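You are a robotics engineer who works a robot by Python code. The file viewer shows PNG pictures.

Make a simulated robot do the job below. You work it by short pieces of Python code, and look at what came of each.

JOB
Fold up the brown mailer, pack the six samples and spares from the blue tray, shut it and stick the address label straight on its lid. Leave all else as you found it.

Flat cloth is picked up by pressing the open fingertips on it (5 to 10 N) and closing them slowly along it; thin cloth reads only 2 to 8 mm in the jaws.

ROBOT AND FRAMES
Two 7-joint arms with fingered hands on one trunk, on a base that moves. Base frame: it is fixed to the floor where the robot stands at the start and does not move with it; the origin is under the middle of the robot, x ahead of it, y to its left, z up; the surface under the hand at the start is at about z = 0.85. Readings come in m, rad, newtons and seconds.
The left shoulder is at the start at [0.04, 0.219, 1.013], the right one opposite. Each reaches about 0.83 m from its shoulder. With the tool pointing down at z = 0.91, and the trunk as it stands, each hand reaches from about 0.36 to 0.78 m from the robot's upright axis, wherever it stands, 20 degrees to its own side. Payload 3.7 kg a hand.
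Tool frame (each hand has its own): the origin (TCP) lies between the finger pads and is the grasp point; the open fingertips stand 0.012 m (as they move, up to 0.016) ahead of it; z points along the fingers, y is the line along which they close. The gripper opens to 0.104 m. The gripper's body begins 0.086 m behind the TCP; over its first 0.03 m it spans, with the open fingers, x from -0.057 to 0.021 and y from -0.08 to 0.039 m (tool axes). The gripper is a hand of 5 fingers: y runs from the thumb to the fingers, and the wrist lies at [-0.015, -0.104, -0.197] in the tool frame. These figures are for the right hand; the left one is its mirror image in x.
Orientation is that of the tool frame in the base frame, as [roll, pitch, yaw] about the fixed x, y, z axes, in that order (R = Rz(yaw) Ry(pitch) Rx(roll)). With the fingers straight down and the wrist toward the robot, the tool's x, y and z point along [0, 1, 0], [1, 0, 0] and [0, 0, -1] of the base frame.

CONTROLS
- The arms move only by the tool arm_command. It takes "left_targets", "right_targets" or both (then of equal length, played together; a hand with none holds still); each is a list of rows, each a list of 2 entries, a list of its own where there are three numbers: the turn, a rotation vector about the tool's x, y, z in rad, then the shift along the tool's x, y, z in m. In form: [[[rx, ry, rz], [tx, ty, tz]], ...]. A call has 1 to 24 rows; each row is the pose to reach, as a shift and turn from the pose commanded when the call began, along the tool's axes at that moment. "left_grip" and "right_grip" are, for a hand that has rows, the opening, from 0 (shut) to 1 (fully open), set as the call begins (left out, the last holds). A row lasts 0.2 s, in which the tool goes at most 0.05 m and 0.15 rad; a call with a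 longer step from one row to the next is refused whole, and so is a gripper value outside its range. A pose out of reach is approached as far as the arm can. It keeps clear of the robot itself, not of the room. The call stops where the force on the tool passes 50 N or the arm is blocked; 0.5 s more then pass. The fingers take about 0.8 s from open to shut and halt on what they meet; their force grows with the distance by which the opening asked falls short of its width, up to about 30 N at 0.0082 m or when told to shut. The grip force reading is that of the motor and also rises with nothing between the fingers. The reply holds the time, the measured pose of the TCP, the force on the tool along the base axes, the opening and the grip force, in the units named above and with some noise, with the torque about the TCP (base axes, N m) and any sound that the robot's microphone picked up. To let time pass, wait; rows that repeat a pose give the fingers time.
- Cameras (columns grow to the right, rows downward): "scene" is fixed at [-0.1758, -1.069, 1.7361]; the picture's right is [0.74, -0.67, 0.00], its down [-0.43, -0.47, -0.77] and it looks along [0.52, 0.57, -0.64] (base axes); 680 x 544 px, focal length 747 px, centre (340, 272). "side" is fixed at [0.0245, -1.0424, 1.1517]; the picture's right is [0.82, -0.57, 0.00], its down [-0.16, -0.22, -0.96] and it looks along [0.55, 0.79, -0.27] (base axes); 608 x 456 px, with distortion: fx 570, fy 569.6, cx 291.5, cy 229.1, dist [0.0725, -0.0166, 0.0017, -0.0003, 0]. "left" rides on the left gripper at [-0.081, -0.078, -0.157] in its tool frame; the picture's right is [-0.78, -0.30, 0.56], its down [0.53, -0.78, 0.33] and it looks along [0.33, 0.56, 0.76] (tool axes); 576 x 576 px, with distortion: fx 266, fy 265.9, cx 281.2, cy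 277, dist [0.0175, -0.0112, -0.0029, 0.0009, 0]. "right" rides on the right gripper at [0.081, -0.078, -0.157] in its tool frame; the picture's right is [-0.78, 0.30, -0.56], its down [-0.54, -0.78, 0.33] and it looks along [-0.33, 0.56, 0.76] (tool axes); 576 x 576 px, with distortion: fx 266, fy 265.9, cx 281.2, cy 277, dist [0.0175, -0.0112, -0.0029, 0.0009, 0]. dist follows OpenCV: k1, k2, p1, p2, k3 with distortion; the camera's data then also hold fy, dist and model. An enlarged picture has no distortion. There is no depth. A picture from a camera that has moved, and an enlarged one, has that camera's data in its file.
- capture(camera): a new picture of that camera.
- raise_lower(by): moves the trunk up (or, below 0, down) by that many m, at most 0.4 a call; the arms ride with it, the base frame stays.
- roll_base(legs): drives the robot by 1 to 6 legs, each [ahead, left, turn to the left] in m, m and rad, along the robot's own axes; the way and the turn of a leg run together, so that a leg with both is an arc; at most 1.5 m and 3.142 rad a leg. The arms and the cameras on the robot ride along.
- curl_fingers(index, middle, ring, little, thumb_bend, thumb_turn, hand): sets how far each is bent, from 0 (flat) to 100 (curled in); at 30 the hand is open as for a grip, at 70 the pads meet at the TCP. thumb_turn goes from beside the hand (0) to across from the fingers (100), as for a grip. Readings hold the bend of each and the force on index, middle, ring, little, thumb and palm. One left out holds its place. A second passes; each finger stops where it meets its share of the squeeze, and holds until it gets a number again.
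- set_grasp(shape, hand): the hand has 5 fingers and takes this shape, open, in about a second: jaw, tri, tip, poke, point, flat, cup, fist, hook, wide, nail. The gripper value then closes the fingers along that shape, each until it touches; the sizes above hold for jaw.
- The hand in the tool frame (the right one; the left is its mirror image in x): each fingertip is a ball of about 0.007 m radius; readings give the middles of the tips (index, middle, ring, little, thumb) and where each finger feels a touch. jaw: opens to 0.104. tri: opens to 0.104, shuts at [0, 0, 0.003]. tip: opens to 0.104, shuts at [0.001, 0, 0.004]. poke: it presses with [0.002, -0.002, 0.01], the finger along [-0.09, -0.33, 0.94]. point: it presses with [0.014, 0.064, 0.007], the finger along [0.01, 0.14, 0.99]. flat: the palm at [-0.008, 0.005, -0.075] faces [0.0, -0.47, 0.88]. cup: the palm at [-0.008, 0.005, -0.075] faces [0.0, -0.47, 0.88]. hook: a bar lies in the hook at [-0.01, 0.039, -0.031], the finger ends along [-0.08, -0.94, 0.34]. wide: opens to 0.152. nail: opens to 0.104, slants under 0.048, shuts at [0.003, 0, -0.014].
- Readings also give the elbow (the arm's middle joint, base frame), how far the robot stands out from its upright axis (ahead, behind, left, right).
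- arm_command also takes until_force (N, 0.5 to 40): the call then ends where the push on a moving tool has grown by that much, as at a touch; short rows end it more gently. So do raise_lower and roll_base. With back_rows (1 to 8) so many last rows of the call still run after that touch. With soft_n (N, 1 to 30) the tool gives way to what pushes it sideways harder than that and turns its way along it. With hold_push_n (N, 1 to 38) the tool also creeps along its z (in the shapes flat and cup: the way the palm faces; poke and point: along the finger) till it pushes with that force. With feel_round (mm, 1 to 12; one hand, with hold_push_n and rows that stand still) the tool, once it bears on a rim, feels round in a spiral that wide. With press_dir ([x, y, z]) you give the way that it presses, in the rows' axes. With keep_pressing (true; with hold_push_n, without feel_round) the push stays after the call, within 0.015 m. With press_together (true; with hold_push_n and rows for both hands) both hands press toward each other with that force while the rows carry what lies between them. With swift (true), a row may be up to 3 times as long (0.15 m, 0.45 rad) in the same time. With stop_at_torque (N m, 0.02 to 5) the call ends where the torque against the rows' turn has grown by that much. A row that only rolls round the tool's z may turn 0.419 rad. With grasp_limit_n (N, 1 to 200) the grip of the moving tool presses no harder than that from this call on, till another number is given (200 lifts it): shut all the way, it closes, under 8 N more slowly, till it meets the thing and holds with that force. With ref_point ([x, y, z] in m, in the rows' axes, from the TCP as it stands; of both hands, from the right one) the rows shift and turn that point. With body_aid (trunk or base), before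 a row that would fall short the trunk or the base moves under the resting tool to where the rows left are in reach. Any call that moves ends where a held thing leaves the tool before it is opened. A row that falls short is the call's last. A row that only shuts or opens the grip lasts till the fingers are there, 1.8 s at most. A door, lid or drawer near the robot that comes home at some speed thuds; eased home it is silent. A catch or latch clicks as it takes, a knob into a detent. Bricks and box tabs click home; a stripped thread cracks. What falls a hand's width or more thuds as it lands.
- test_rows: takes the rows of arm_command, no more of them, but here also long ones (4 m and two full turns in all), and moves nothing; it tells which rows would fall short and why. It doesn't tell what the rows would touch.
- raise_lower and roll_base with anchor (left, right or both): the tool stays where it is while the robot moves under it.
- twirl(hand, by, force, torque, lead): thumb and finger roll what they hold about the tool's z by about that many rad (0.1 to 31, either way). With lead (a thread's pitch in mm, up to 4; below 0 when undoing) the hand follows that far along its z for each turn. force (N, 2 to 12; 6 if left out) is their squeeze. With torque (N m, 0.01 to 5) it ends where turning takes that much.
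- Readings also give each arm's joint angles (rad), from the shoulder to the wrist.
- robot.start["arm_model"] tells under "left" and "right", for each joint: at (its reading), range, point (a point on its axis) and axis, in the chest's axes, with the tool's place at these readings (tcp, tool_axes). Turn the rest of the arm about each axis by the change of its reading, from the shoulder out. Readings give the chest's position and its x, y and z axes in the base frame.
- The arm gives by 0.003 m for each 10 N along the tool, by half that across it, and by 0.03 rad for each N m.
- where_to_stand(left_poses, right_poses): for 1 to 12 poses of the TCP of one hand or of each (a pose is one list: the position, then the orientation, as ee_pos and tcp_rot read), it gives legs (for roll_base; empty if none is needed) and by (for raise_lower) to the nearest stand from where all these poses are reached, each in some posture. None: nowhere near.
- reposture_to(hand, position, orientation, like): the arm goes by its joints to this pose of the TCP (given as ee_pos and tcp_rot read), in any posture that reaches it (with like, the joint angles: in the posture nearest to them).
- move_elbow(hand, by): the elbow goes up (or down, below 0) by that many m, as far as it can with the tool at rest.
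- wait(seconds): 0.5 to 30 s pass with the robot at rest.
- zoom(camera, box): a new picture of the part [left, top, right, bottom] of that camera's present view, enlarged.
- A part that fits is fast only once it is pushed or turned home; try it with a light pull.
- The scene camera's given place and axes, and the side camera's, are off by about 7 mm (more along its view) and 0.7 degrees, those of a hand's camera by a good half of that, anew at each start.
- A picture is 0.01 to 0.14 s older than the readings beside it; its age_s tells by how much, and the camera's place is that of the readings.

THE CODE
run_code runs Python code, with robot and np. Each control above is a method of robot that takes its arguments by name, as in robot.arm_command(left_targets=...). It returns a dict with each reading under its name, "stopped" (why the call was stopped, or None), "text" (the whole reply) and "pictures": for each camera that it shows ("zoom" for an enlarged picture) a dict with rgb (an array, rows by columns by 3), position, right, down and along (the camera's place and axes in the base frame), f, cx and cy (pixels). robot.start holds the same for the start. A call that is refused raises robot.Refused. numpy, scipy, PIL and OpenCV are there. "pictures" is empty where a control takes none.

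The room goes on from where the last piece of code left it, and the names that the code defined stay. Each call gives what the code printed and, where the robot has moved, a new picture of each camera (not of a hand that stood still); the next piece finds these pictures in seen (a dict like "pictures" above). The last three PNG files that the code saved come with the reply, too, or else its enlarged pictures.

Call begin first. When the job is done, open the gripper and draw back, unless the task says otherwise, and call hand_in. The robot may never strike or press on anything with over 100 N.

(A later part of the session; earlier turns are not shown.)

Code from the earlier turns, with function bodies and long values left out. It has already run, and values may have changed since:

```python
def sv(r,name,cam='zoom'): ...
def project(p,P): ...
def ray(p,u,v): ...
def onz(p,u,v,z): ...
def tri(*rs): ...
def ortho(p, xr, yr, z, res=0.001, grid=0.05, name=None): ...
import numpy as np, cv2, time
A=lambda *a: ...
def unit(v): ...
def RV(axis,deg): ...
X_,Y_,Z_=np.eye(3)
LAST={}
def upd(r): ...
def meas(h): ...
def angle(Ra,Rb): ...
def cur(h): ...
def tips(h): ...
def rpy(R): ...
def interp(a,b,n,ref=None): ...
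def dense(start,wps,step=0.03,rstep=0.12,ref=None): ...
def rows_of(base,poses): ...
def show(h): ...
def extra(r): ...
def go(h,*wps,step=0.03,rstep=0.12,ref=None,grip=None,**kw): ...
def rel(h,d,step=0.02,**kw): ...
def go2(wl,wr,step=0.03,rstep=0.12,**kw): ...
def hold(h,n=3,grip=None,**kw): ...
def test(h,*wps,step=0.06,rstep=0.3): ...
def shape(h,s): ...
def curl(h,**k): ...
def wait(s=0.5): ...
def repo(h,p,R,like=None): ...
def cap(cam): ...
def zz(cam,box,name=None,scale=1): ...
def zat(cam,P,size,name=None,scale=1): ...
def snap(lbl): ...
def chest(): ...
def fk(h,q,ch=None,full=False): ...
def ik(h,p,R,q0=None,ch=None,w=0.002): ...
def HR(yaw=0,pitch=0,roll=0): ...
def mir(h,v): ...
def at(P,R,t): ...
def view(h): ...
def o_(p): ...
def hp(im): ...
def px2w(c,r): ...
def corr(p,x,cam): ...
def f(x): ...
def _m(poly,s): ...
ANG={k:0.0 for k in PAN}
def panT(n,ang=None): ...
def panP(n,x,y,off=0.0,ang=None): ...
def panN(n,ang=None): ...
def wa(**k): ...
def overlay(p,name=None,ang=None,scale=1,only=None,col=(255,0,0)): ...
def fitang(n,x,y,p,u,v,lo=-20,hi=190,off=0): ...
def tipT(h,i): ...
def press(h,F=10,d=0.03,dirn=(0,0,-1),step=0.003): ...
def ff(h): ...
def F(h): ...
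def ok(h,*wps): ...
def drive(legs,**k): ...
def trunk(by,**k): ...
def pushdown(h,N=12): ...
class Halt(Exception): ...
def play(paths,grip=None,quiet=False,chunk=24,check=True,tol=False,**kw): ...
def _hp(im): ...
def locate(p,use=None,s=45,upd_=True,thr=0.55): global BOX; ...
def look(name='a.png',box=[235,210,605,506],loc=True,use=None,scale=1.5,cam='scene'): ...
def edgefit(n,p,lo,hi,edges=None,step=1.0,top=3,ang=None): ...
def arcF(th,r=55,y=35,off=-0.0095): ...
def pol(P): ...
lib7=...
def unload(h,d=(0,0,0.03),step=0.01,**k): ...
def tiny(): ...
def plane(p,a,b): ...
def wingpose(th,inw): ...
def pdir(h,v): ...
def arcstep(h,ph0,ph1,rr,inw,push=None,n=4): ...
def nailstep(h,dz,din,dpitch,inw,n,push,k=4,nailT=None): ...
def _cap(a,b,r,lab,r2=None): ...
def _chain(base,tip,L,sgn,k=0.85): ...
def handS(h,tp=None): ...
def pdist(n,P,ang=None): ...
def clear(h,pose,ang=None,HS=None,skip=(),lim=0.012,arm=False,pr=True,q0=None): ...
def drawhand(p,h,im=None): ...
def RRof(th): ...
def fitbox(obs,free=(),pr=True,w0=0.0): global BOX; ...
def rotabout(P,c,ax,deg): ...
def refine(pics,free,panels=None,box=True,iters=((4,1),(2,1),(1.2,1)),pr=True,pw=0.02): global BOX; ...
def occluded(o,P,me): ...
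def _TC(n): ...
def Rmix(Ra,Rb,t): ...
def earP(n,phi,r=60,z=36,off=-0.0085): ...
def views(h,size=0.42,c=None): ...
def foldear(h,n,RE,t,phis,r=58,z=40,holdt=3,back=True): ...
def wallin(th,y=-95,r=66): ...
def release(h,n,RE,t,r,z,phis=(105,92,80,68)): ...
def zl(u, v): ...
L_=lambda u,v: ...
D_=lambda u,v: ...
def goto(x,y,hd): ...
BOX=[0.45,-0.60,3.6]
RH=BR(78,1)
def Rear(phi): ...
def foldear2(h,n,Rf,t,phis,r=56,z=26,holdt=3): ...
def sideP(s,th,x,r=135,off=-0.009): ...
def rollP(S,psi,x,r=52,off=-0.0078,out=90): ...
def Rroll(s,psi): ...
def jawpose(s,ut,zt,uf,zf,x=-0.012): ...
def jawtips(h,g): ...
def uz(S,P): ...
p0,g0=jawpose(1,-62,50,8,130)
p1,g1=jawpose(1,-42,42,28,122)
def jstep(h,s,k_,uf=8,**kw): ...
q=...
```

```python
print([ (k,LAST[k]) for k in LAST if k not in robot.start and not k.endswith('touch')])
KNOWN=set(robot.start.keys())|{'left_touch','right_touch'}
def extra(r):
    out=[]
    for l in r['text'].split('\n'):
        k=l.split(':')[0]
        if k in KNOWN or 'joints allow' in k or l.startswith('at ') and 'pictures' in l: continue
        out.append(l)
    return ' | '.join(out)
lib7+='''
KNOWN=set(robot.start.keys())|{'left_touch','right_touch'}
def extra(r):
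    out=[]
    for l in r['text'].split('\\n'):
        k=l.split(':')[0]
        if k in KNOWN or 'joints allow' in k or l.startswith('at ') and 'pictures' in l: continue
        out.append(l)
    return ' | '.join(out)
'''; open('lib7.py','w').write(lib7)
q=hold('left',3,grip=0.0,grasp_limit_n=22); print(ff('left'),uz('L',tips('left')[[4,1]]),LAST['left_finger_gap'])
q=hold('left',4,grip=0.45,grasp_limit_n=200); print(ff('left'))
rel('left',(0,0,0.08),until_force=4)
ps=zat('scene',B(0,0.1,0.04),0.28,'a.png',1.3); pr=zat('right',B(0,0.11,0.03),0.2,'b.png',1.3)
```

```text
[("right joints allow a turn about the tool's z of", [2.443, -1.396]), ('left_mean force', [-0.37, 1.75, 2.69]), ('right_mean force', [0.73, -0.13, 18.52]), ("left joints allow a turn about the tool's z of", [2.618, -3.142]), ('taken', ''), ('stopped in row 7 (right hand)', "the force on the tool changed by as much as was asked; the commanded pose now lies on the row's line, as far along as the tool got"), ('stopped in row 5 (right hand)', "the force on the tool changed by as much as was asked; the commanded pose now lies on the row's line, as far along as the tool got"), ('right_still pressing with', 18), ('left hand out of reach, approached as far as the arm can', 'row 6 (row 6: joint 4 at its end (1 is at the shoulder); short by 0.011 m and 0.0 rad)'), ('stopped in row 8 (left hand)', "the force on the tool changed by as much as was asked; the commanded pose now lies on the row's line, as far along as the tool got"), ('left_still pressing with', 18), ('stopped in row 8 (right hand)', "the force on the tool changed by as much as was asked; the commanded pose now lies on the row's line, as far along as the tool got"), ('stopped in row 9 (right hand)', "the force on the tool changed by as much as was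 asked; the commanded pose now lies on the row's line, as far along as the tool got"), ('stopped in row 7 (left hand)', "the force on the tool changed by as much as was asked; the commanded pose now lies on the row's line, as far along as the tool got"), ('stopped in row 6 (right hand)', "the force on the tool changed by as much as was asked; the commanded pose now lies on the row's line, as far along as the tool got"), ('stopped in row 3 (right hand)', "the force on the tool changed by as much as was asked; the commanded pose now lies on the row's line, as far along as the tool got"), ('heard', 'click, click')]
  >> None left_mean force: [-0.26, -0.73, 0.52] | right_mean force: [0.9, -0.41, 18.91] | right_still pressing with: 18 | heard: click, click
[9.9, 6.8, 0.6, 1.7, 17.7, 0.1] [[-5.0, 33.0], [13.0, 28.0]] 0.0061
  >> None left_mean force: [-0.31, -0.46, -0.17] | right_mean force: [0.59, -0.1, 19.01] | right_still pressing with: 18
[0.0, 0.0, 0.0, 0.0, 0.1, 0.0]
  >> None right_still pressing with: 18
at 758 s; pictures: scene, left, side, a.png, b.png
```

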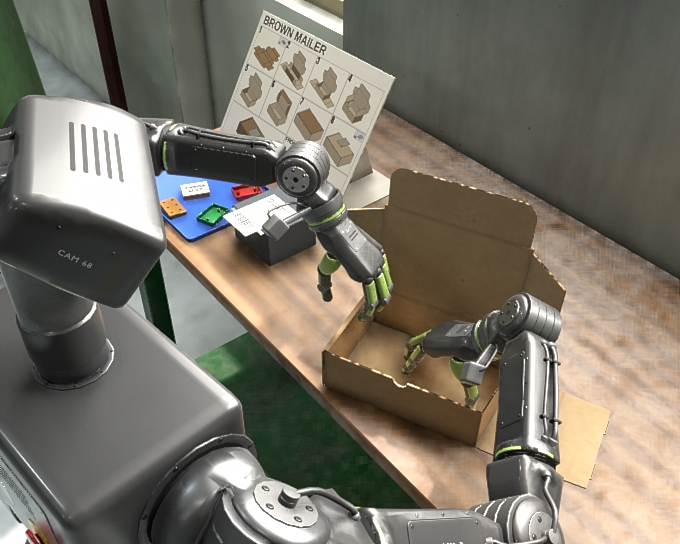

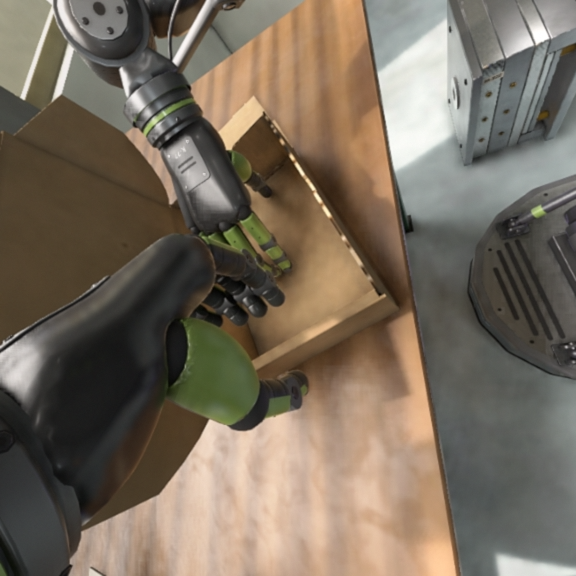

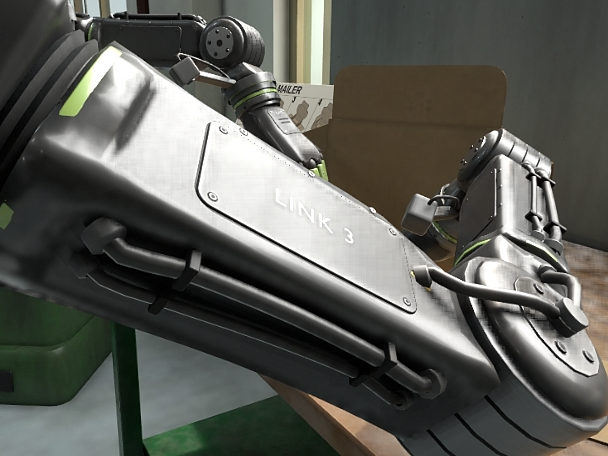

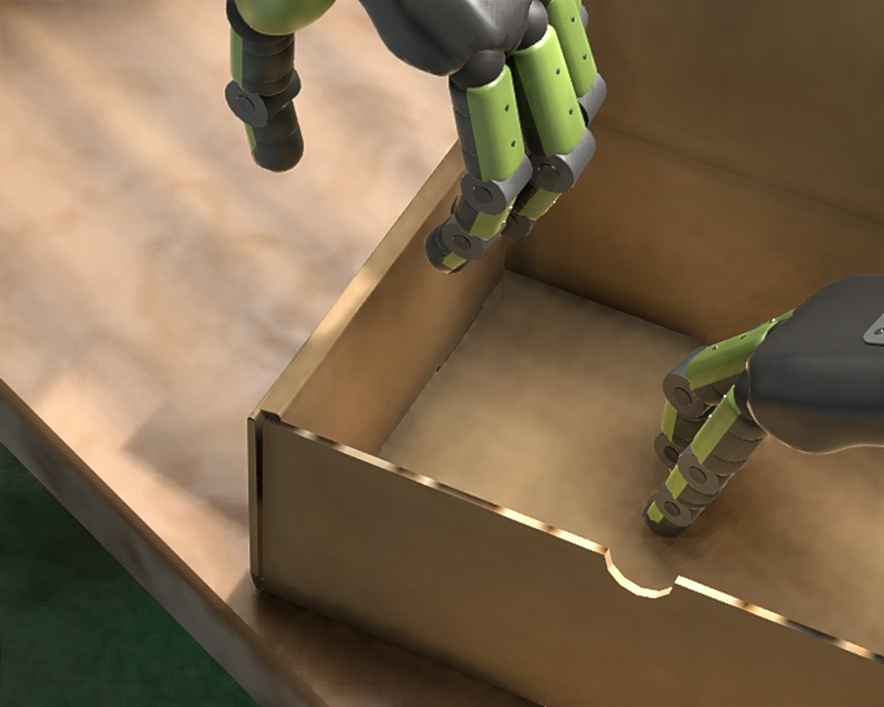

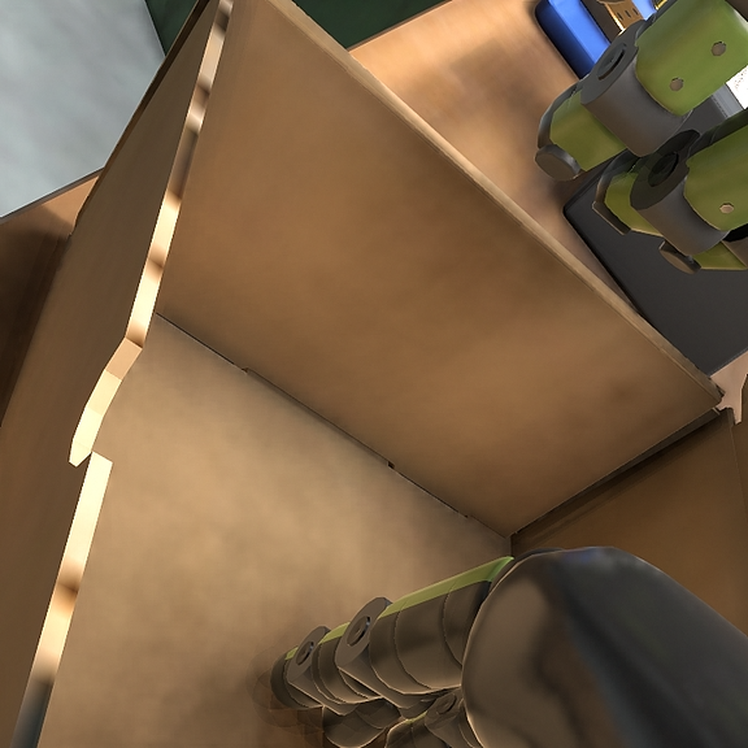

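```python
KNOWN|={'left_mean force','right_mean force','left_still pressing with','right_still pressing with','taken'}
lib7=lib7.replace("{'left_touch','right_touch'}","{'left_touch','right_touch','left_mean force','right_mean force','left_still pressing with','right_still pressing with','taken'}"); open('lib7.py','w').write(lib7)
ANG.update(outL=90,topL=90,inL=90,feL=90,beL=90,back=87,front=90)
unload('right',(0,0,0.025),step=0.006)
go('right',(B(-0.02,-0.04,0.125),RH),(B(-0.10,-0.22,0.17),BR(50)),step=0.03)
go('left',(B(-0.09,0.15,0.17),BR(-60)),step=0.03,grip=1.0)
goto(0.025,-0.67,16)
print(toB(meas('left')[0]),toB(meas('right')[0]))
ps,pr=views('right'); pl=cap('left')
refine([ps,pl,pr],['back','lid','front','wingR','beR','feR'],iters=((8,1),(4,1),(2,1))); overlay(ps,'a.png',scale=1.3);
```

```text
base [0.0185, -0.6712, 0.274] None 
[-0.0467  0.1256  0.1689] [ 0.0232 -0.2372  0.1691]
BOX [ 0.4529 -0.5739 20.1911] {'back': 88.4, 'lid': -2.8, 'front': 89.6, 'wingR': 28.1, 'beR': 86.9, 'feR': 87.6} n 1026 med 0.9
at 769 s; pictures: scene, right, left, side, a.png
```

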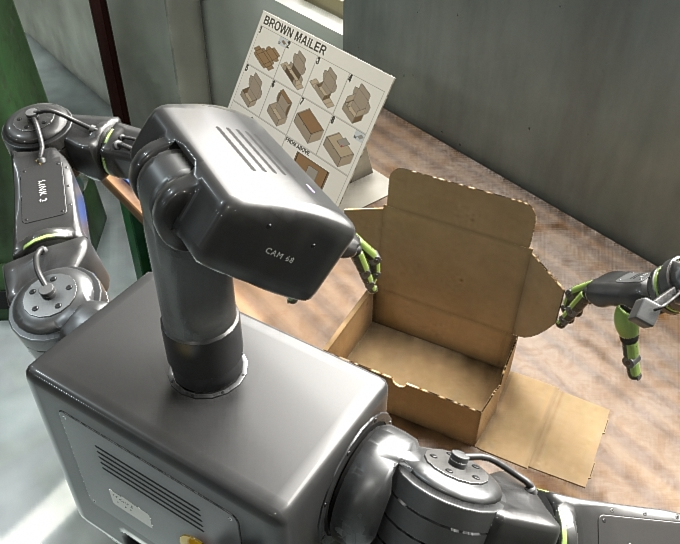

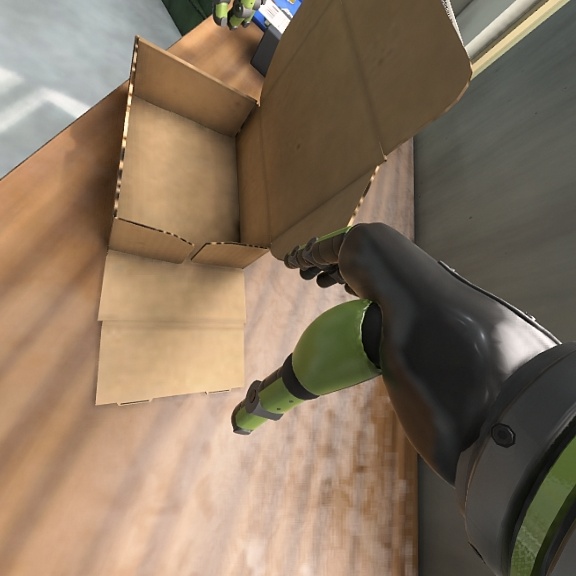

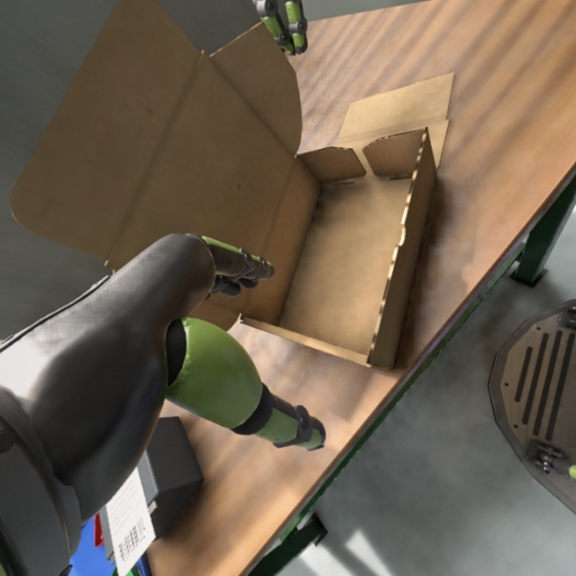

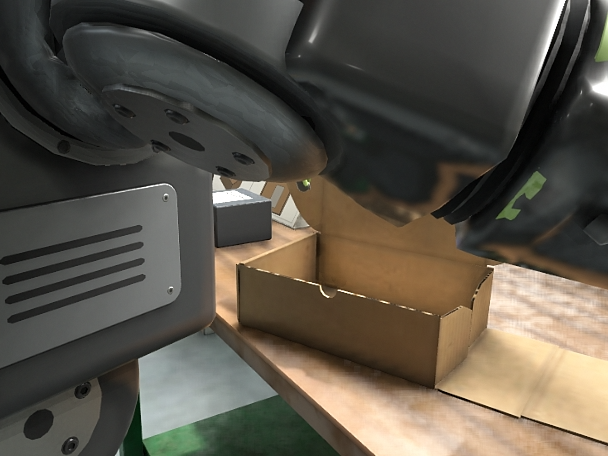

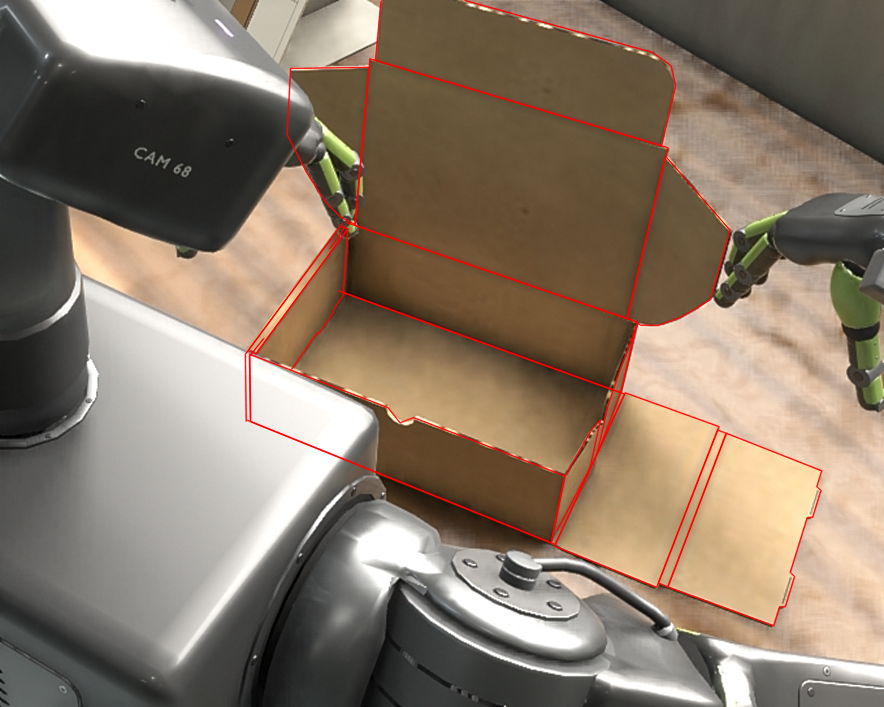

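```python
ex=RV(Z_,BOX[2])@X_; ey=RV(Z_,BOX[2])@Y_
rel('right',-ex*0.08-ey*0.02); shape('right','point')
RL=BR(-80,1); HP=(B(-0.012,0.03,0.014),RL); clear('left',HP,arm=True,lim=0.02)
go('left',(B(-0.015,0.03,0.13),RL),(B(-0.012,0.03,0.03),RL),step=0.025); press('left',3); pushdown('left',20)
tr=tipT('right',0); RW=BR(25,25)
def wingin(w,S='R',xf=258,d=52): 
    s=1 if S=='L' else -1
    return panP('wing'+S,xf,s*(114.5+d),0.009,wa(**{'wing'+S:w}))
for w in (45,28,0): clear('right',at(wingin(w),RW,tr),wa(wingR=min(w,28)),arm=True,lim=0.02)
go('right',at(wingin(40)-ex*0.03,RW,tr),at(wingin(36),RW,tr),step=0.025)
go('right',*[at(wingin(w),RW,tr) for w in (26,15,5,-5)],at(wingin(-8)+ex*0.012,RW,tr),step=0.005,until_force=5); print(F('right'),ff('right'))
ps,pr=views('right'); pl=cap('left'); ANG.update(wingR=0,lid=-8)
refine([ps,pl,pr],['back','lid','wingR'],box=False,iters=((12,1),(8,1),(4,1),(2,1))); overlay(ps,'a.png',scale=1.3);
```

```text
[(2, 'base', 'thumb_tip'), (5, 'table', 'thumb_tip'), (6, 'inL', 'thumb'), (10, 'feL', 'thumb'), (13, 'outL', 'thumb'), (13, 'topL', 'thenar')] ikerr 0.0001 q [ 1.41  0.59 -1.75  1.83  1.41 -0.69 -0.07]
left p [ 0.4312 -0.5504  0.8611] rpy [178.   -0.6  30.5] F [-4.1, 3.5, 20.4] gap 0.0957 ff [0.0, 12.0, 0.1, 0.0, 8.5, 0.0] q [ 1.42  0.61 -1.77  1.84  1.4  -0.65 -0.06]
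[(15, 'wingR', 'index')] ikerr 0.0001 q [ 0.28  0.76 -0.05  2.29  0.92 -1.2   0.14]
[(0, 'wingR', 'index')] ikerr 0.0001 q [ 0.3   0.78 -0.05  2.24  0.96 -1.17  0.11]
[(1, 'wingR', 'index_tip')] ikerr 0.0001 q [ 0.36  0.8  -0.11  2.14  0.99 -1.12  0.07]
[-0.7 -1.1 -0.1] [1.2, 0.1, 0.0, 0.0, 0.1, 0.0]
BOX [ 0.4529 -0.5739 20.1911] {'back': 86.7, 'lid': -9.2, 'wingR': 1.9} n 521 med 0.73
at 788 s; pictures: scene, right, left, side, a.png
```

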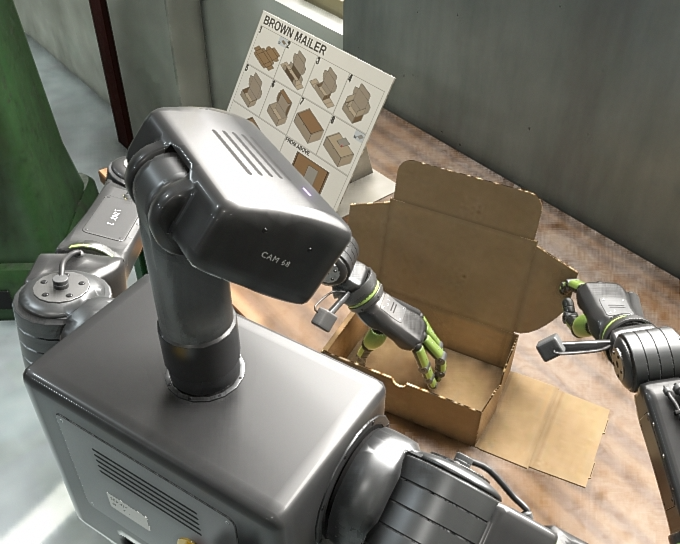

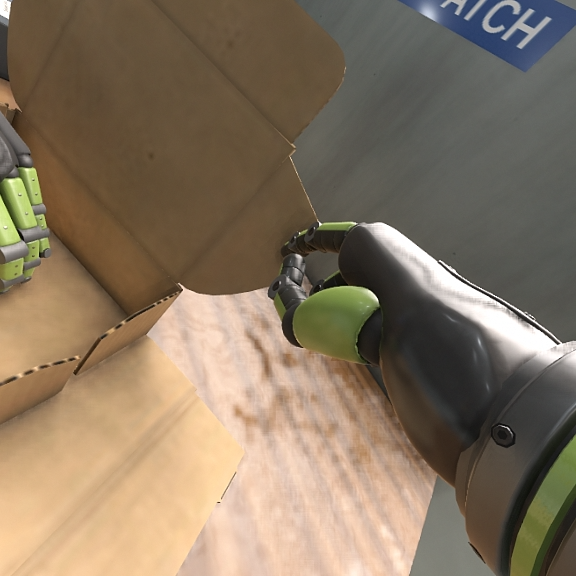

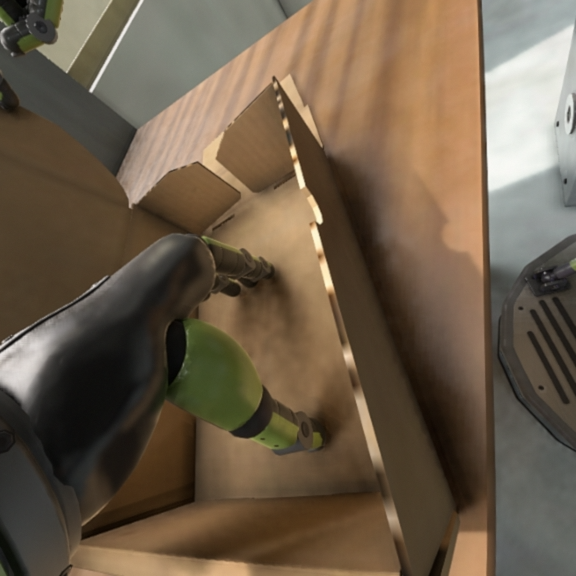

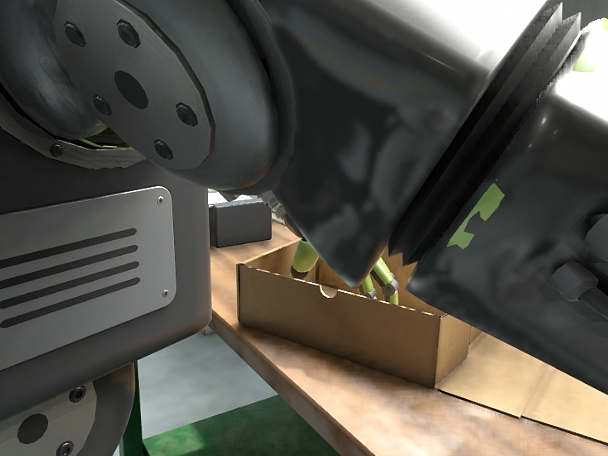

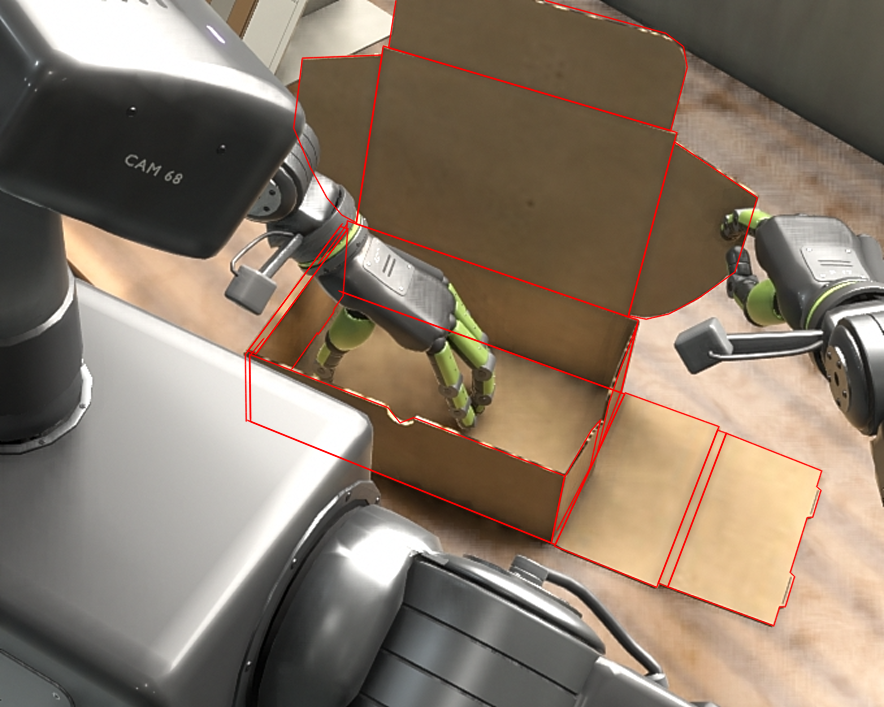

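```python
rel('right',ex*0.016,step=0.004,until_force=4); print(F('right'),ff('right')); wait(2)
rel('right',-ex*0.075,step=0.01)
ps,pr=views('right'); pl=cap('left'); ANG.update(wingR=5,lid=-4)
refine([ps,pl,pr],['back','lid','wingR','beR','feR','front'],box=True,iters=((12,1),(8,1),(4,1),(2,1))); overlay(ps,'a.png');
```

```text
[-0.8 -0.8 -0.6] [1.4, 0.0, 0.0, 0.0, 0.1, 0.1]
BOX [ 0.4531 -0.5747 20.2393] {'back': 86.1, 'lid': -3.3, 'wingR': 1.0, 'beR': 87.7, 'feR': 85.1, 'front': 89.9} n 600 med 0.64
at 796 s; pictures: scene, right, side, a.png
```

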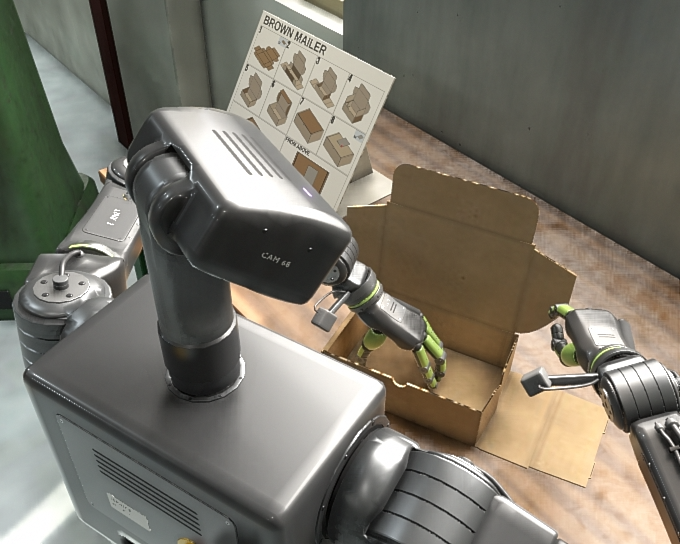

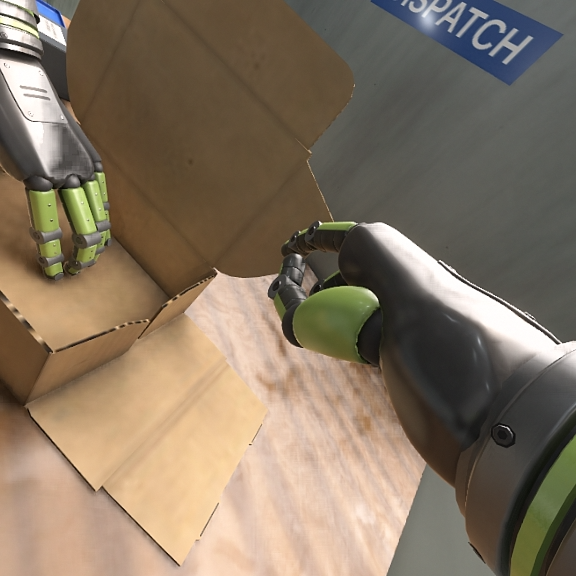

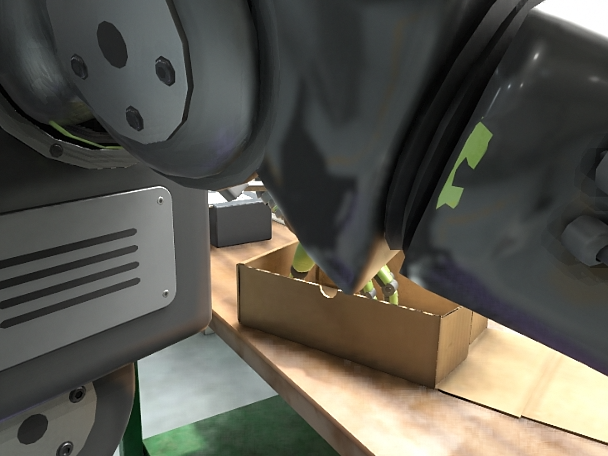

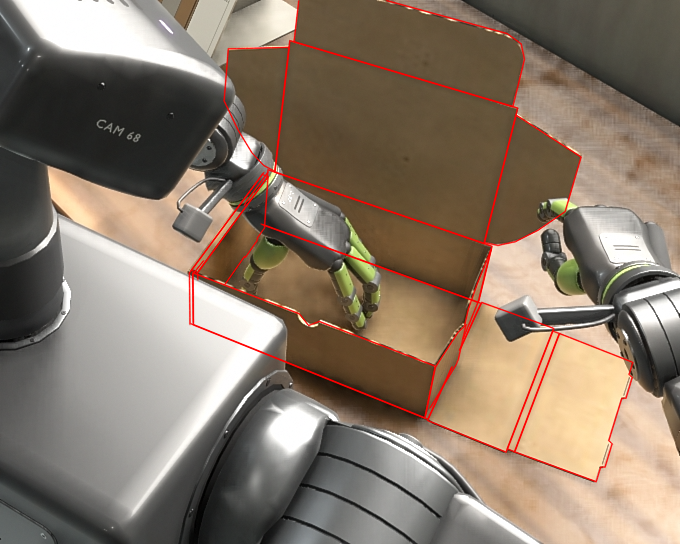

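```python
ex=RV(Z_,BOX[2])@X_; ey=RV(Z_,BOX[2])@Y_
go('right',(B(-0.02,-0.27,0.12),BR(60,5)),step=0.03)
shape('right','nail'); hold('right',3,grip=0.4); wait(0.5); curl('right',index=100); wait(0.8); tt=tipT('right',4); print(tt)
RR=BR(86,3); S=B(0.0,-0.297,0)
clear('right',at(S+Z_*0.009,RR,tt),arm=True,lim=0.02)
go('right',at(S+Z_*0.04,RR,tt),at(S+Z_*0.017,RR,tt),step=0.02)
press('right',2,d=0.015,step=0.002); wait(0.5); print(toB(tips('right')[4])*1000,ff('right'))
r=press('right',3,d=0.02,dirn=ey,step=0.002)
hold('right',5,hold_push_n=4.5,press_dir=pdir('right',ey)); print(F('right'),ff('right'),toB(tips('right')[4])*1000,LAST.get('right_touch'))
p,R=cur('right'); rr=0.152
def arcl(a,b,n): return [(p+Z_*rr*(np.sin(np.radians(t))-np.sin(np.radians(a)))+ey*rr*(np.cos(np.radians(a))-np.cos(np.radians(t))),R) for t in np.linspace(a,b,n+1)[1:]]
play({'right':arcl(0,16,8)},hold_push_n=4.5,press_dir=pdir('right',ey),quiet=True)
print(F('right'),ff('right'),toB(tips('right')[4])*1000,LAST.get('right_touch'))
zat('side',B(0,-0.22,0.02),0.3,'a.png');
```

```text
[ 0.0016 -0.0289 -0.0152]
[(1, 'table', 'thumb'), (10, 'inR', 'thumb_tip')] ikerr 0.0000 q [ 0.71  0.85 -0.6   1.36  1.69 -1.52 -1.35]
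[   1.4413 -297.4005    8.3878] [0.1, 0.0, 0.0, 0.0, 0.0, 0.0]
[ 1.8 -3.3  1.7] [0.0, 0.0, 0.0, 0.0, 4.4, 0.0] [   2.796  -285.9853    8.7929] [None, None, None, None, [0.0014, -0.0239, -0.0078]]
[ 0.9 -1.4  1.1] [0.1, 0.0, 0.1, 0.0, 1.9, 0.0] [   1.9566 -278.4552   49.9315] [None, None, None, None, [-0.0016, -0.0246, -0.0062]]
at 817 s; pictures: scene, right, side, a.png
```

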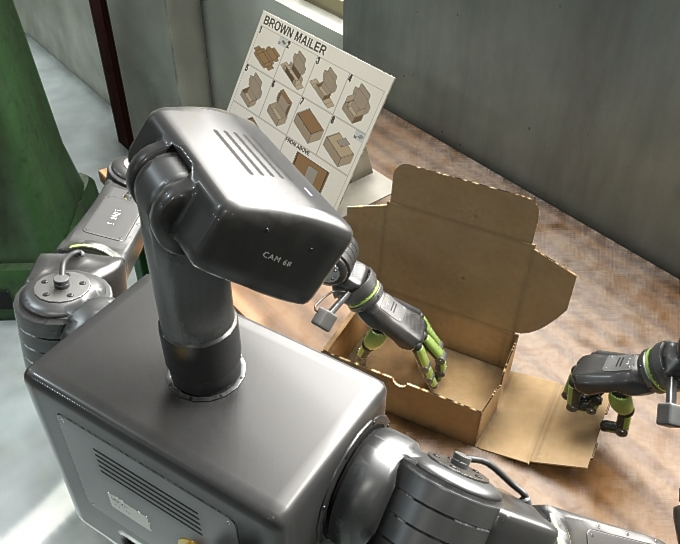

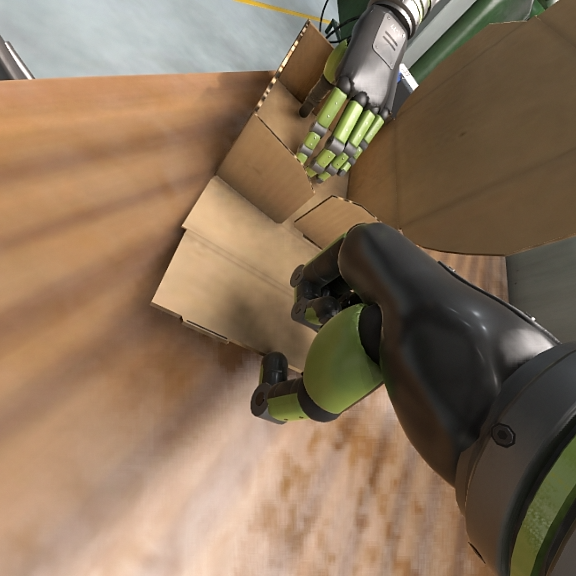

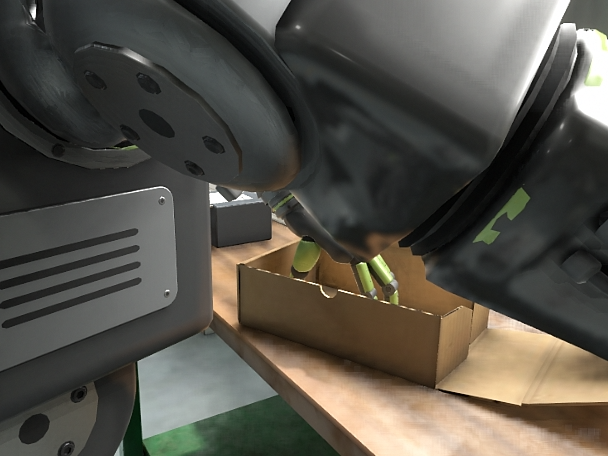

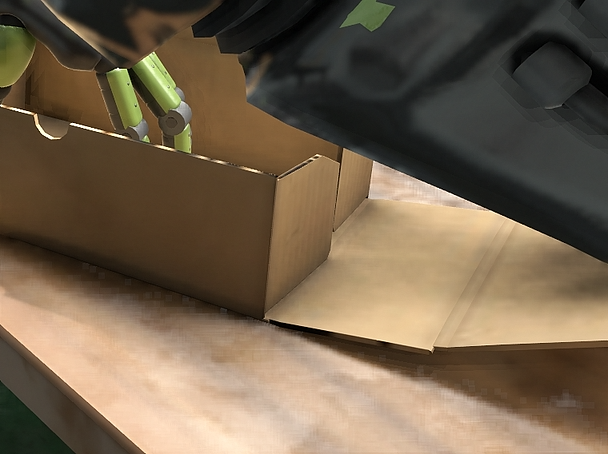

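```python
p,R=cur('right'); rr=0.150
play({'right':arcl(16,46,14)},hold_push_n=4.0,press_dir=pdir('right',ey*0.87-Z_*0.5),quiet=True)
print(F('right'),ff('right'),toB(tips('right')[4])*1000,LAST.get('right_touch'))
wait(2)
unload('right',-ey*0.05+Z_*0.005,step=0.008); unload('right',-ey*0.05+Z_*0.02,step=0.02)
ps,pr=views('right'); pl=cap('left'); ANG.update(outR=22,topR=4,inR=4)
print(edgefit('outR',ps,0,45,['outR','inR']))
ANG['outR']=edgefit('outR',ps,0,45,['outR','inR'])[0][0]
refine([ps,pr],['outR','inR'],box=True,iters=((12,1),(8,1),(4,1),(2,1))); overlay(ps,'a.png');
```

```text
[ 0.3 -0.5  0.7] [0.0, 0.1, 0.0, 0.0, 0.1, 0.1] [   1.6577 -222.5553  107.6927] [None, None, None, None, [-0.0016, -0.0246, -0.0062]]
[(0.0, 39.0), (17.0, 24.4), (27.0, 21.9)]
BOX [ 0.4537 -0.5746 20.2937] {'outR': -2.1, 'inR': 2.8} n 556 med 0.77
at 827 s; pictures: scene, right, side, a.png
```

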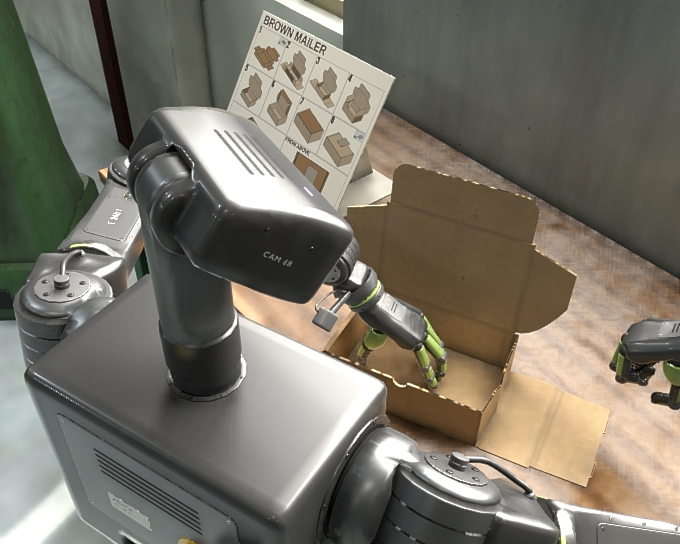

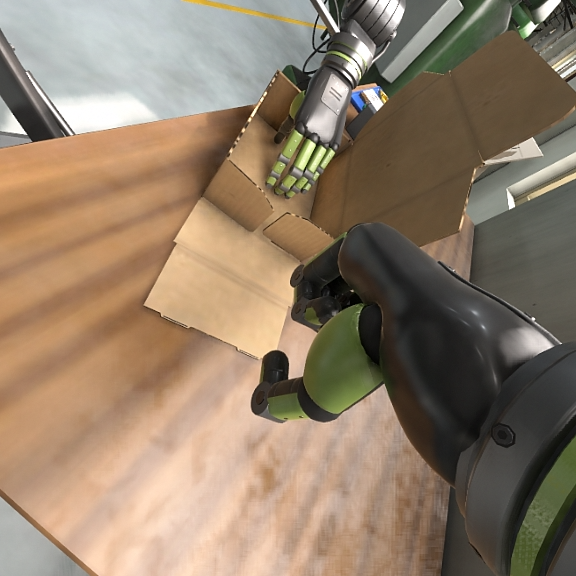

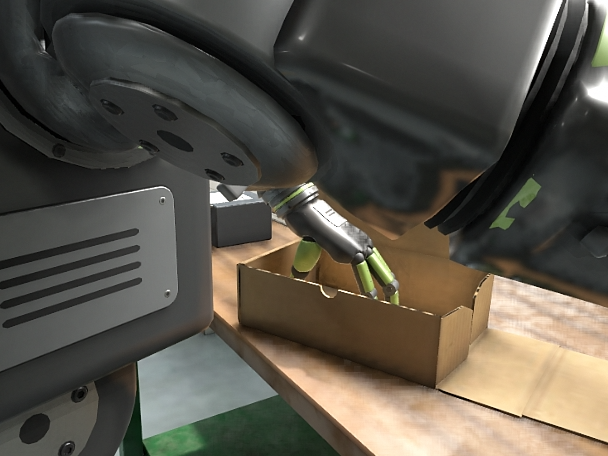

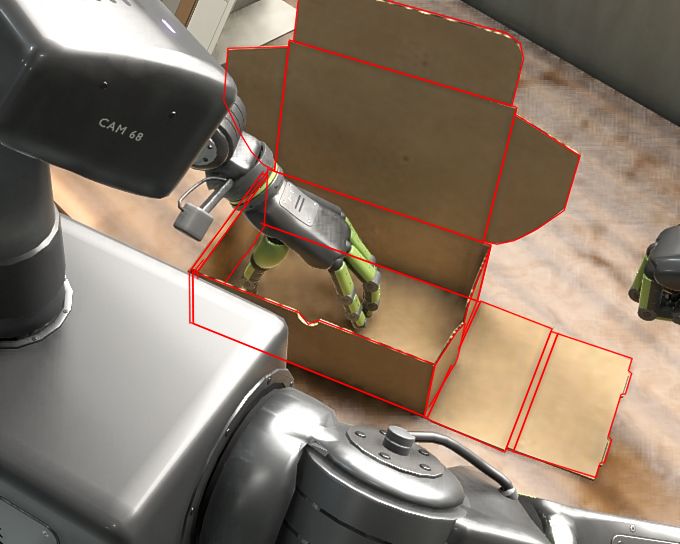

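```python
ANG.update(outR=0,topR=0,inR=0)
pushdown('left',26)
ey=RV(Z_,BOX[2])@Y_; S=B(0.0,-0.297,0); tt=tipT('right',4)
go('right',at(S+Z_*0.05,RR,tt),at(S+Z_*0.017,RR,tt),step=0.02)
press('right',2,d=0.015,step=0.002); wait(0.5); print(toB(tips('right')[4])*1000,ff('right'))
r=press('right',3,d=0.02,dirn=ey,step=0.002)
hold('right',5,hold_push_n=7,press_dir=pdir('right',ey)); print(F('right'),ff('right'),toB(tips('right')[4])*1000,LAST.get('right_touch'))
p,R=cur('right'); rr=0.078
play({'right':arcl(0,58,16)},hold_push_n=7,press_dir=pdir('right',ey*0.9-Z_*0.4),quiet=True)
print(F('right'),ff('right'),toB(tips('right')[4])*1000,LAST.get('right_touch'))
zat('side',B(0,-0.22,0.02),0.3,'a.png');
```

```text
left p [ 0.4309 -0.5507  0.8623] rpy [178.1  -0.5  30.4] F [-4.2, 2.1, 25.7] gap 0.0938 ff [0.0, 14.8, 0.1, 0.0, 10.3, 0.1] q [ 1.42  0.6  -1.77  1.84  1.4  -0.66 -0.06]
[  -0.2862 -295.6937    7.4236] [0.0, 0.1, 0.1, 0.1, 0.8, 0.1]
[ 1.6 -5.2  2.1] [0.0, 0.1, 0.0, 0.1, 6.0, 0.0] [   0.1565 -285.283     9.1985] [None, None, None, None, [0.0011, -0.0255, -0.0081]]
[0.2 0.4 0.3] [0.0, 0.0, 0.1, 0.0, 0.0, 0.0] [   2.5524 -242.3867   74.4956] [None, None, None, None, [0.0011, -0.0255, -0.0081]]
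at 842 s; pictures: scene, right, side, a.png
```

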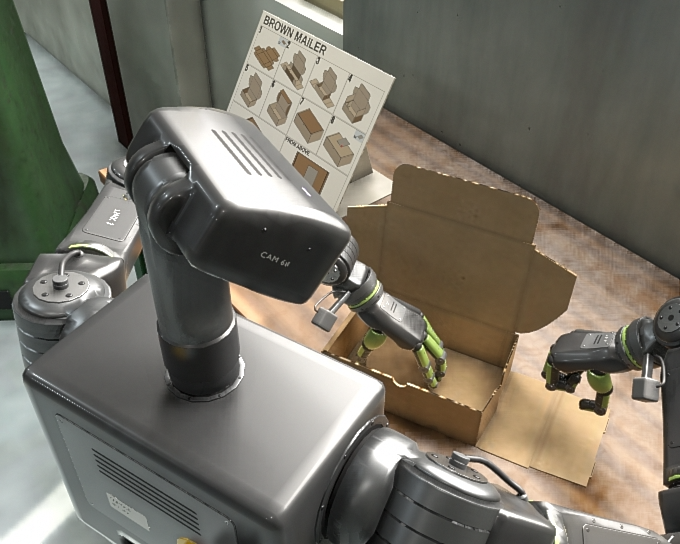

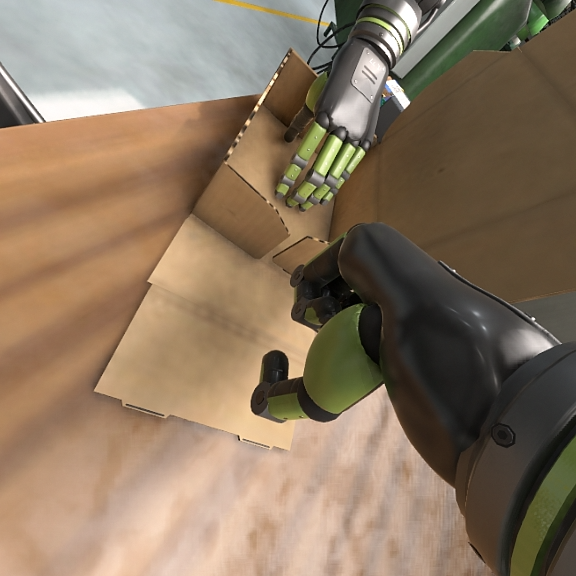

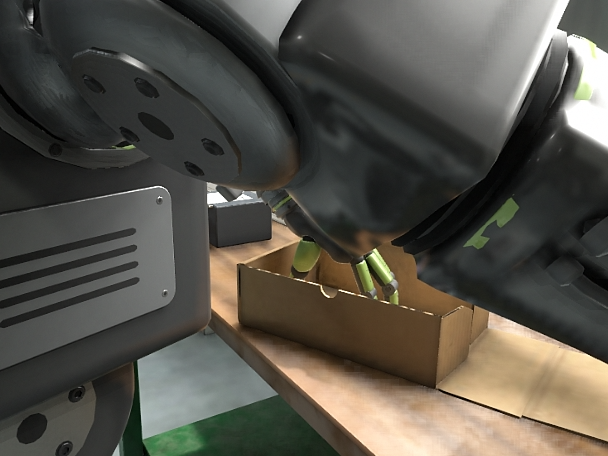

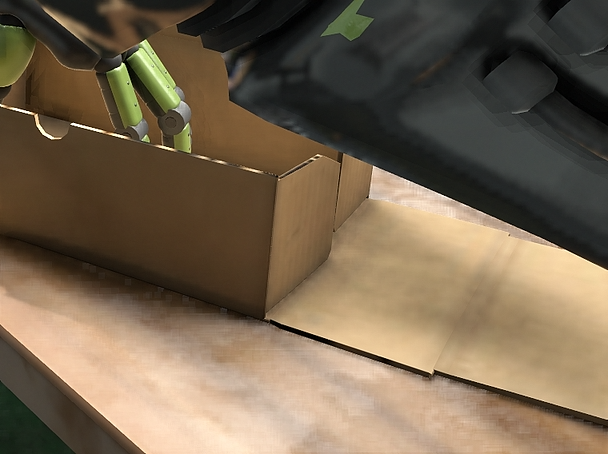

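```python
ey=RV(Z_,BOX[2])@Y_; ex=RV(Z_,BOX[2])@X_
unload('right',-ey*0.08+Z_*0.03,step=0.02)
shape('right','point'); curl('right',index=0); wait(0.8); curl('right',index=0); tr=tipT('right',0); print(tr)
unload('left',(0,0,0.025),step=0.006)
go('left',(B(-0.02,0.03,0.125),RL),(B(-0.0815,0.03,0.13),BR(-5)),step=0.025,grip=None)
hold('left',2,grip=0.45)
ps,pr=views('right'); pl=cap('left'); refine([ps,pr,pl],['back','front','feR','beR'],iters=((8,1),(4,1),(2,1)))
R0=BR(72,-4)
go('right',at(B(-0.06,-0.31,0.05),R0,tr),at(B(-0.06,-0.305,0.013),R0,tr),step=0.015,until_force=3); clear('right',meas('right'))
go('left',(B(-0.0815,0.03,0.10),BR(0)),(B(-0.0815,0.03,0.052),BR(0)),step=0.015,until_force=4)
hold('left',5,grip=0.0,grasp_limit_n=8); wait(0.5); show('left')
tiny()
```

```text
[ 0.013   0.0956 -0.0244]
BOX [ 0.4537 -0.5743 20.3013] {'back': 85.8, 'front': 91.0, 'feR': 85.3, 'beR': 87.1} n 810 med 0.87
[(5, 'table', 'index_tip')] 
left p [ 0.3666 -0.5734  0.9028] rpy [180.   -0.2 110.2] F [-0.5, -0.1, 0.3] gap 0.0004 ff [5.2, 1.5, 0.9, 0.4, 8.1, 0.0] q [ 1.54  0.25 -1.83  2.23  0.82 -1.7   2.1 ]
at 873 s; pictures: scene, right, left, side, z.png
```

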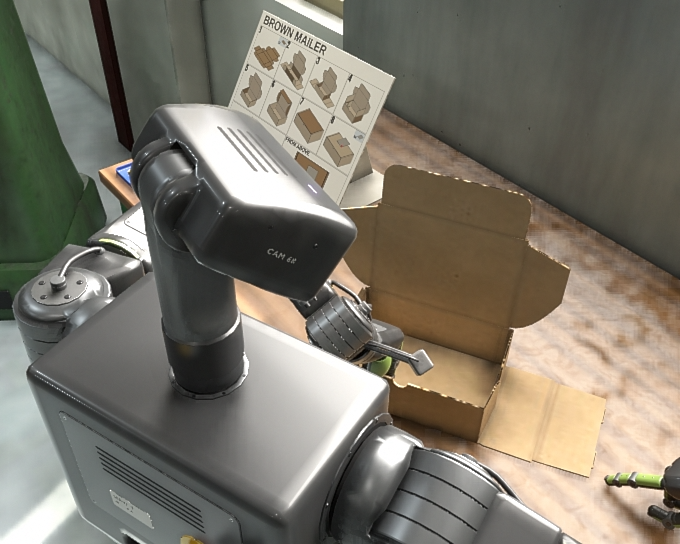

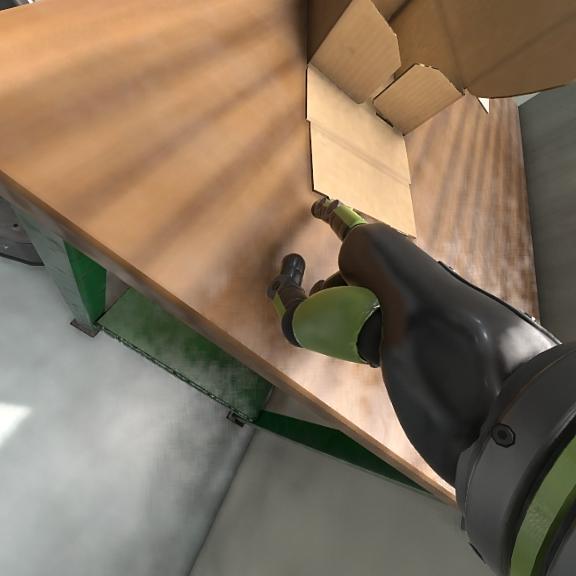

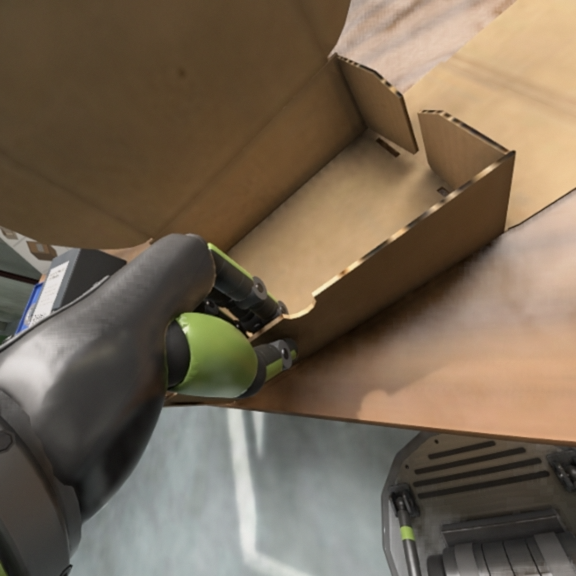

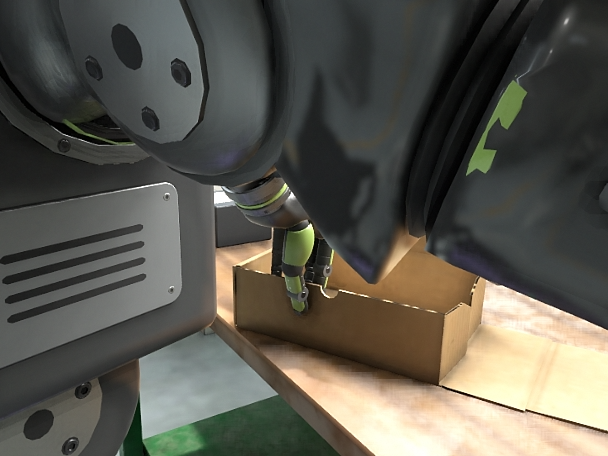

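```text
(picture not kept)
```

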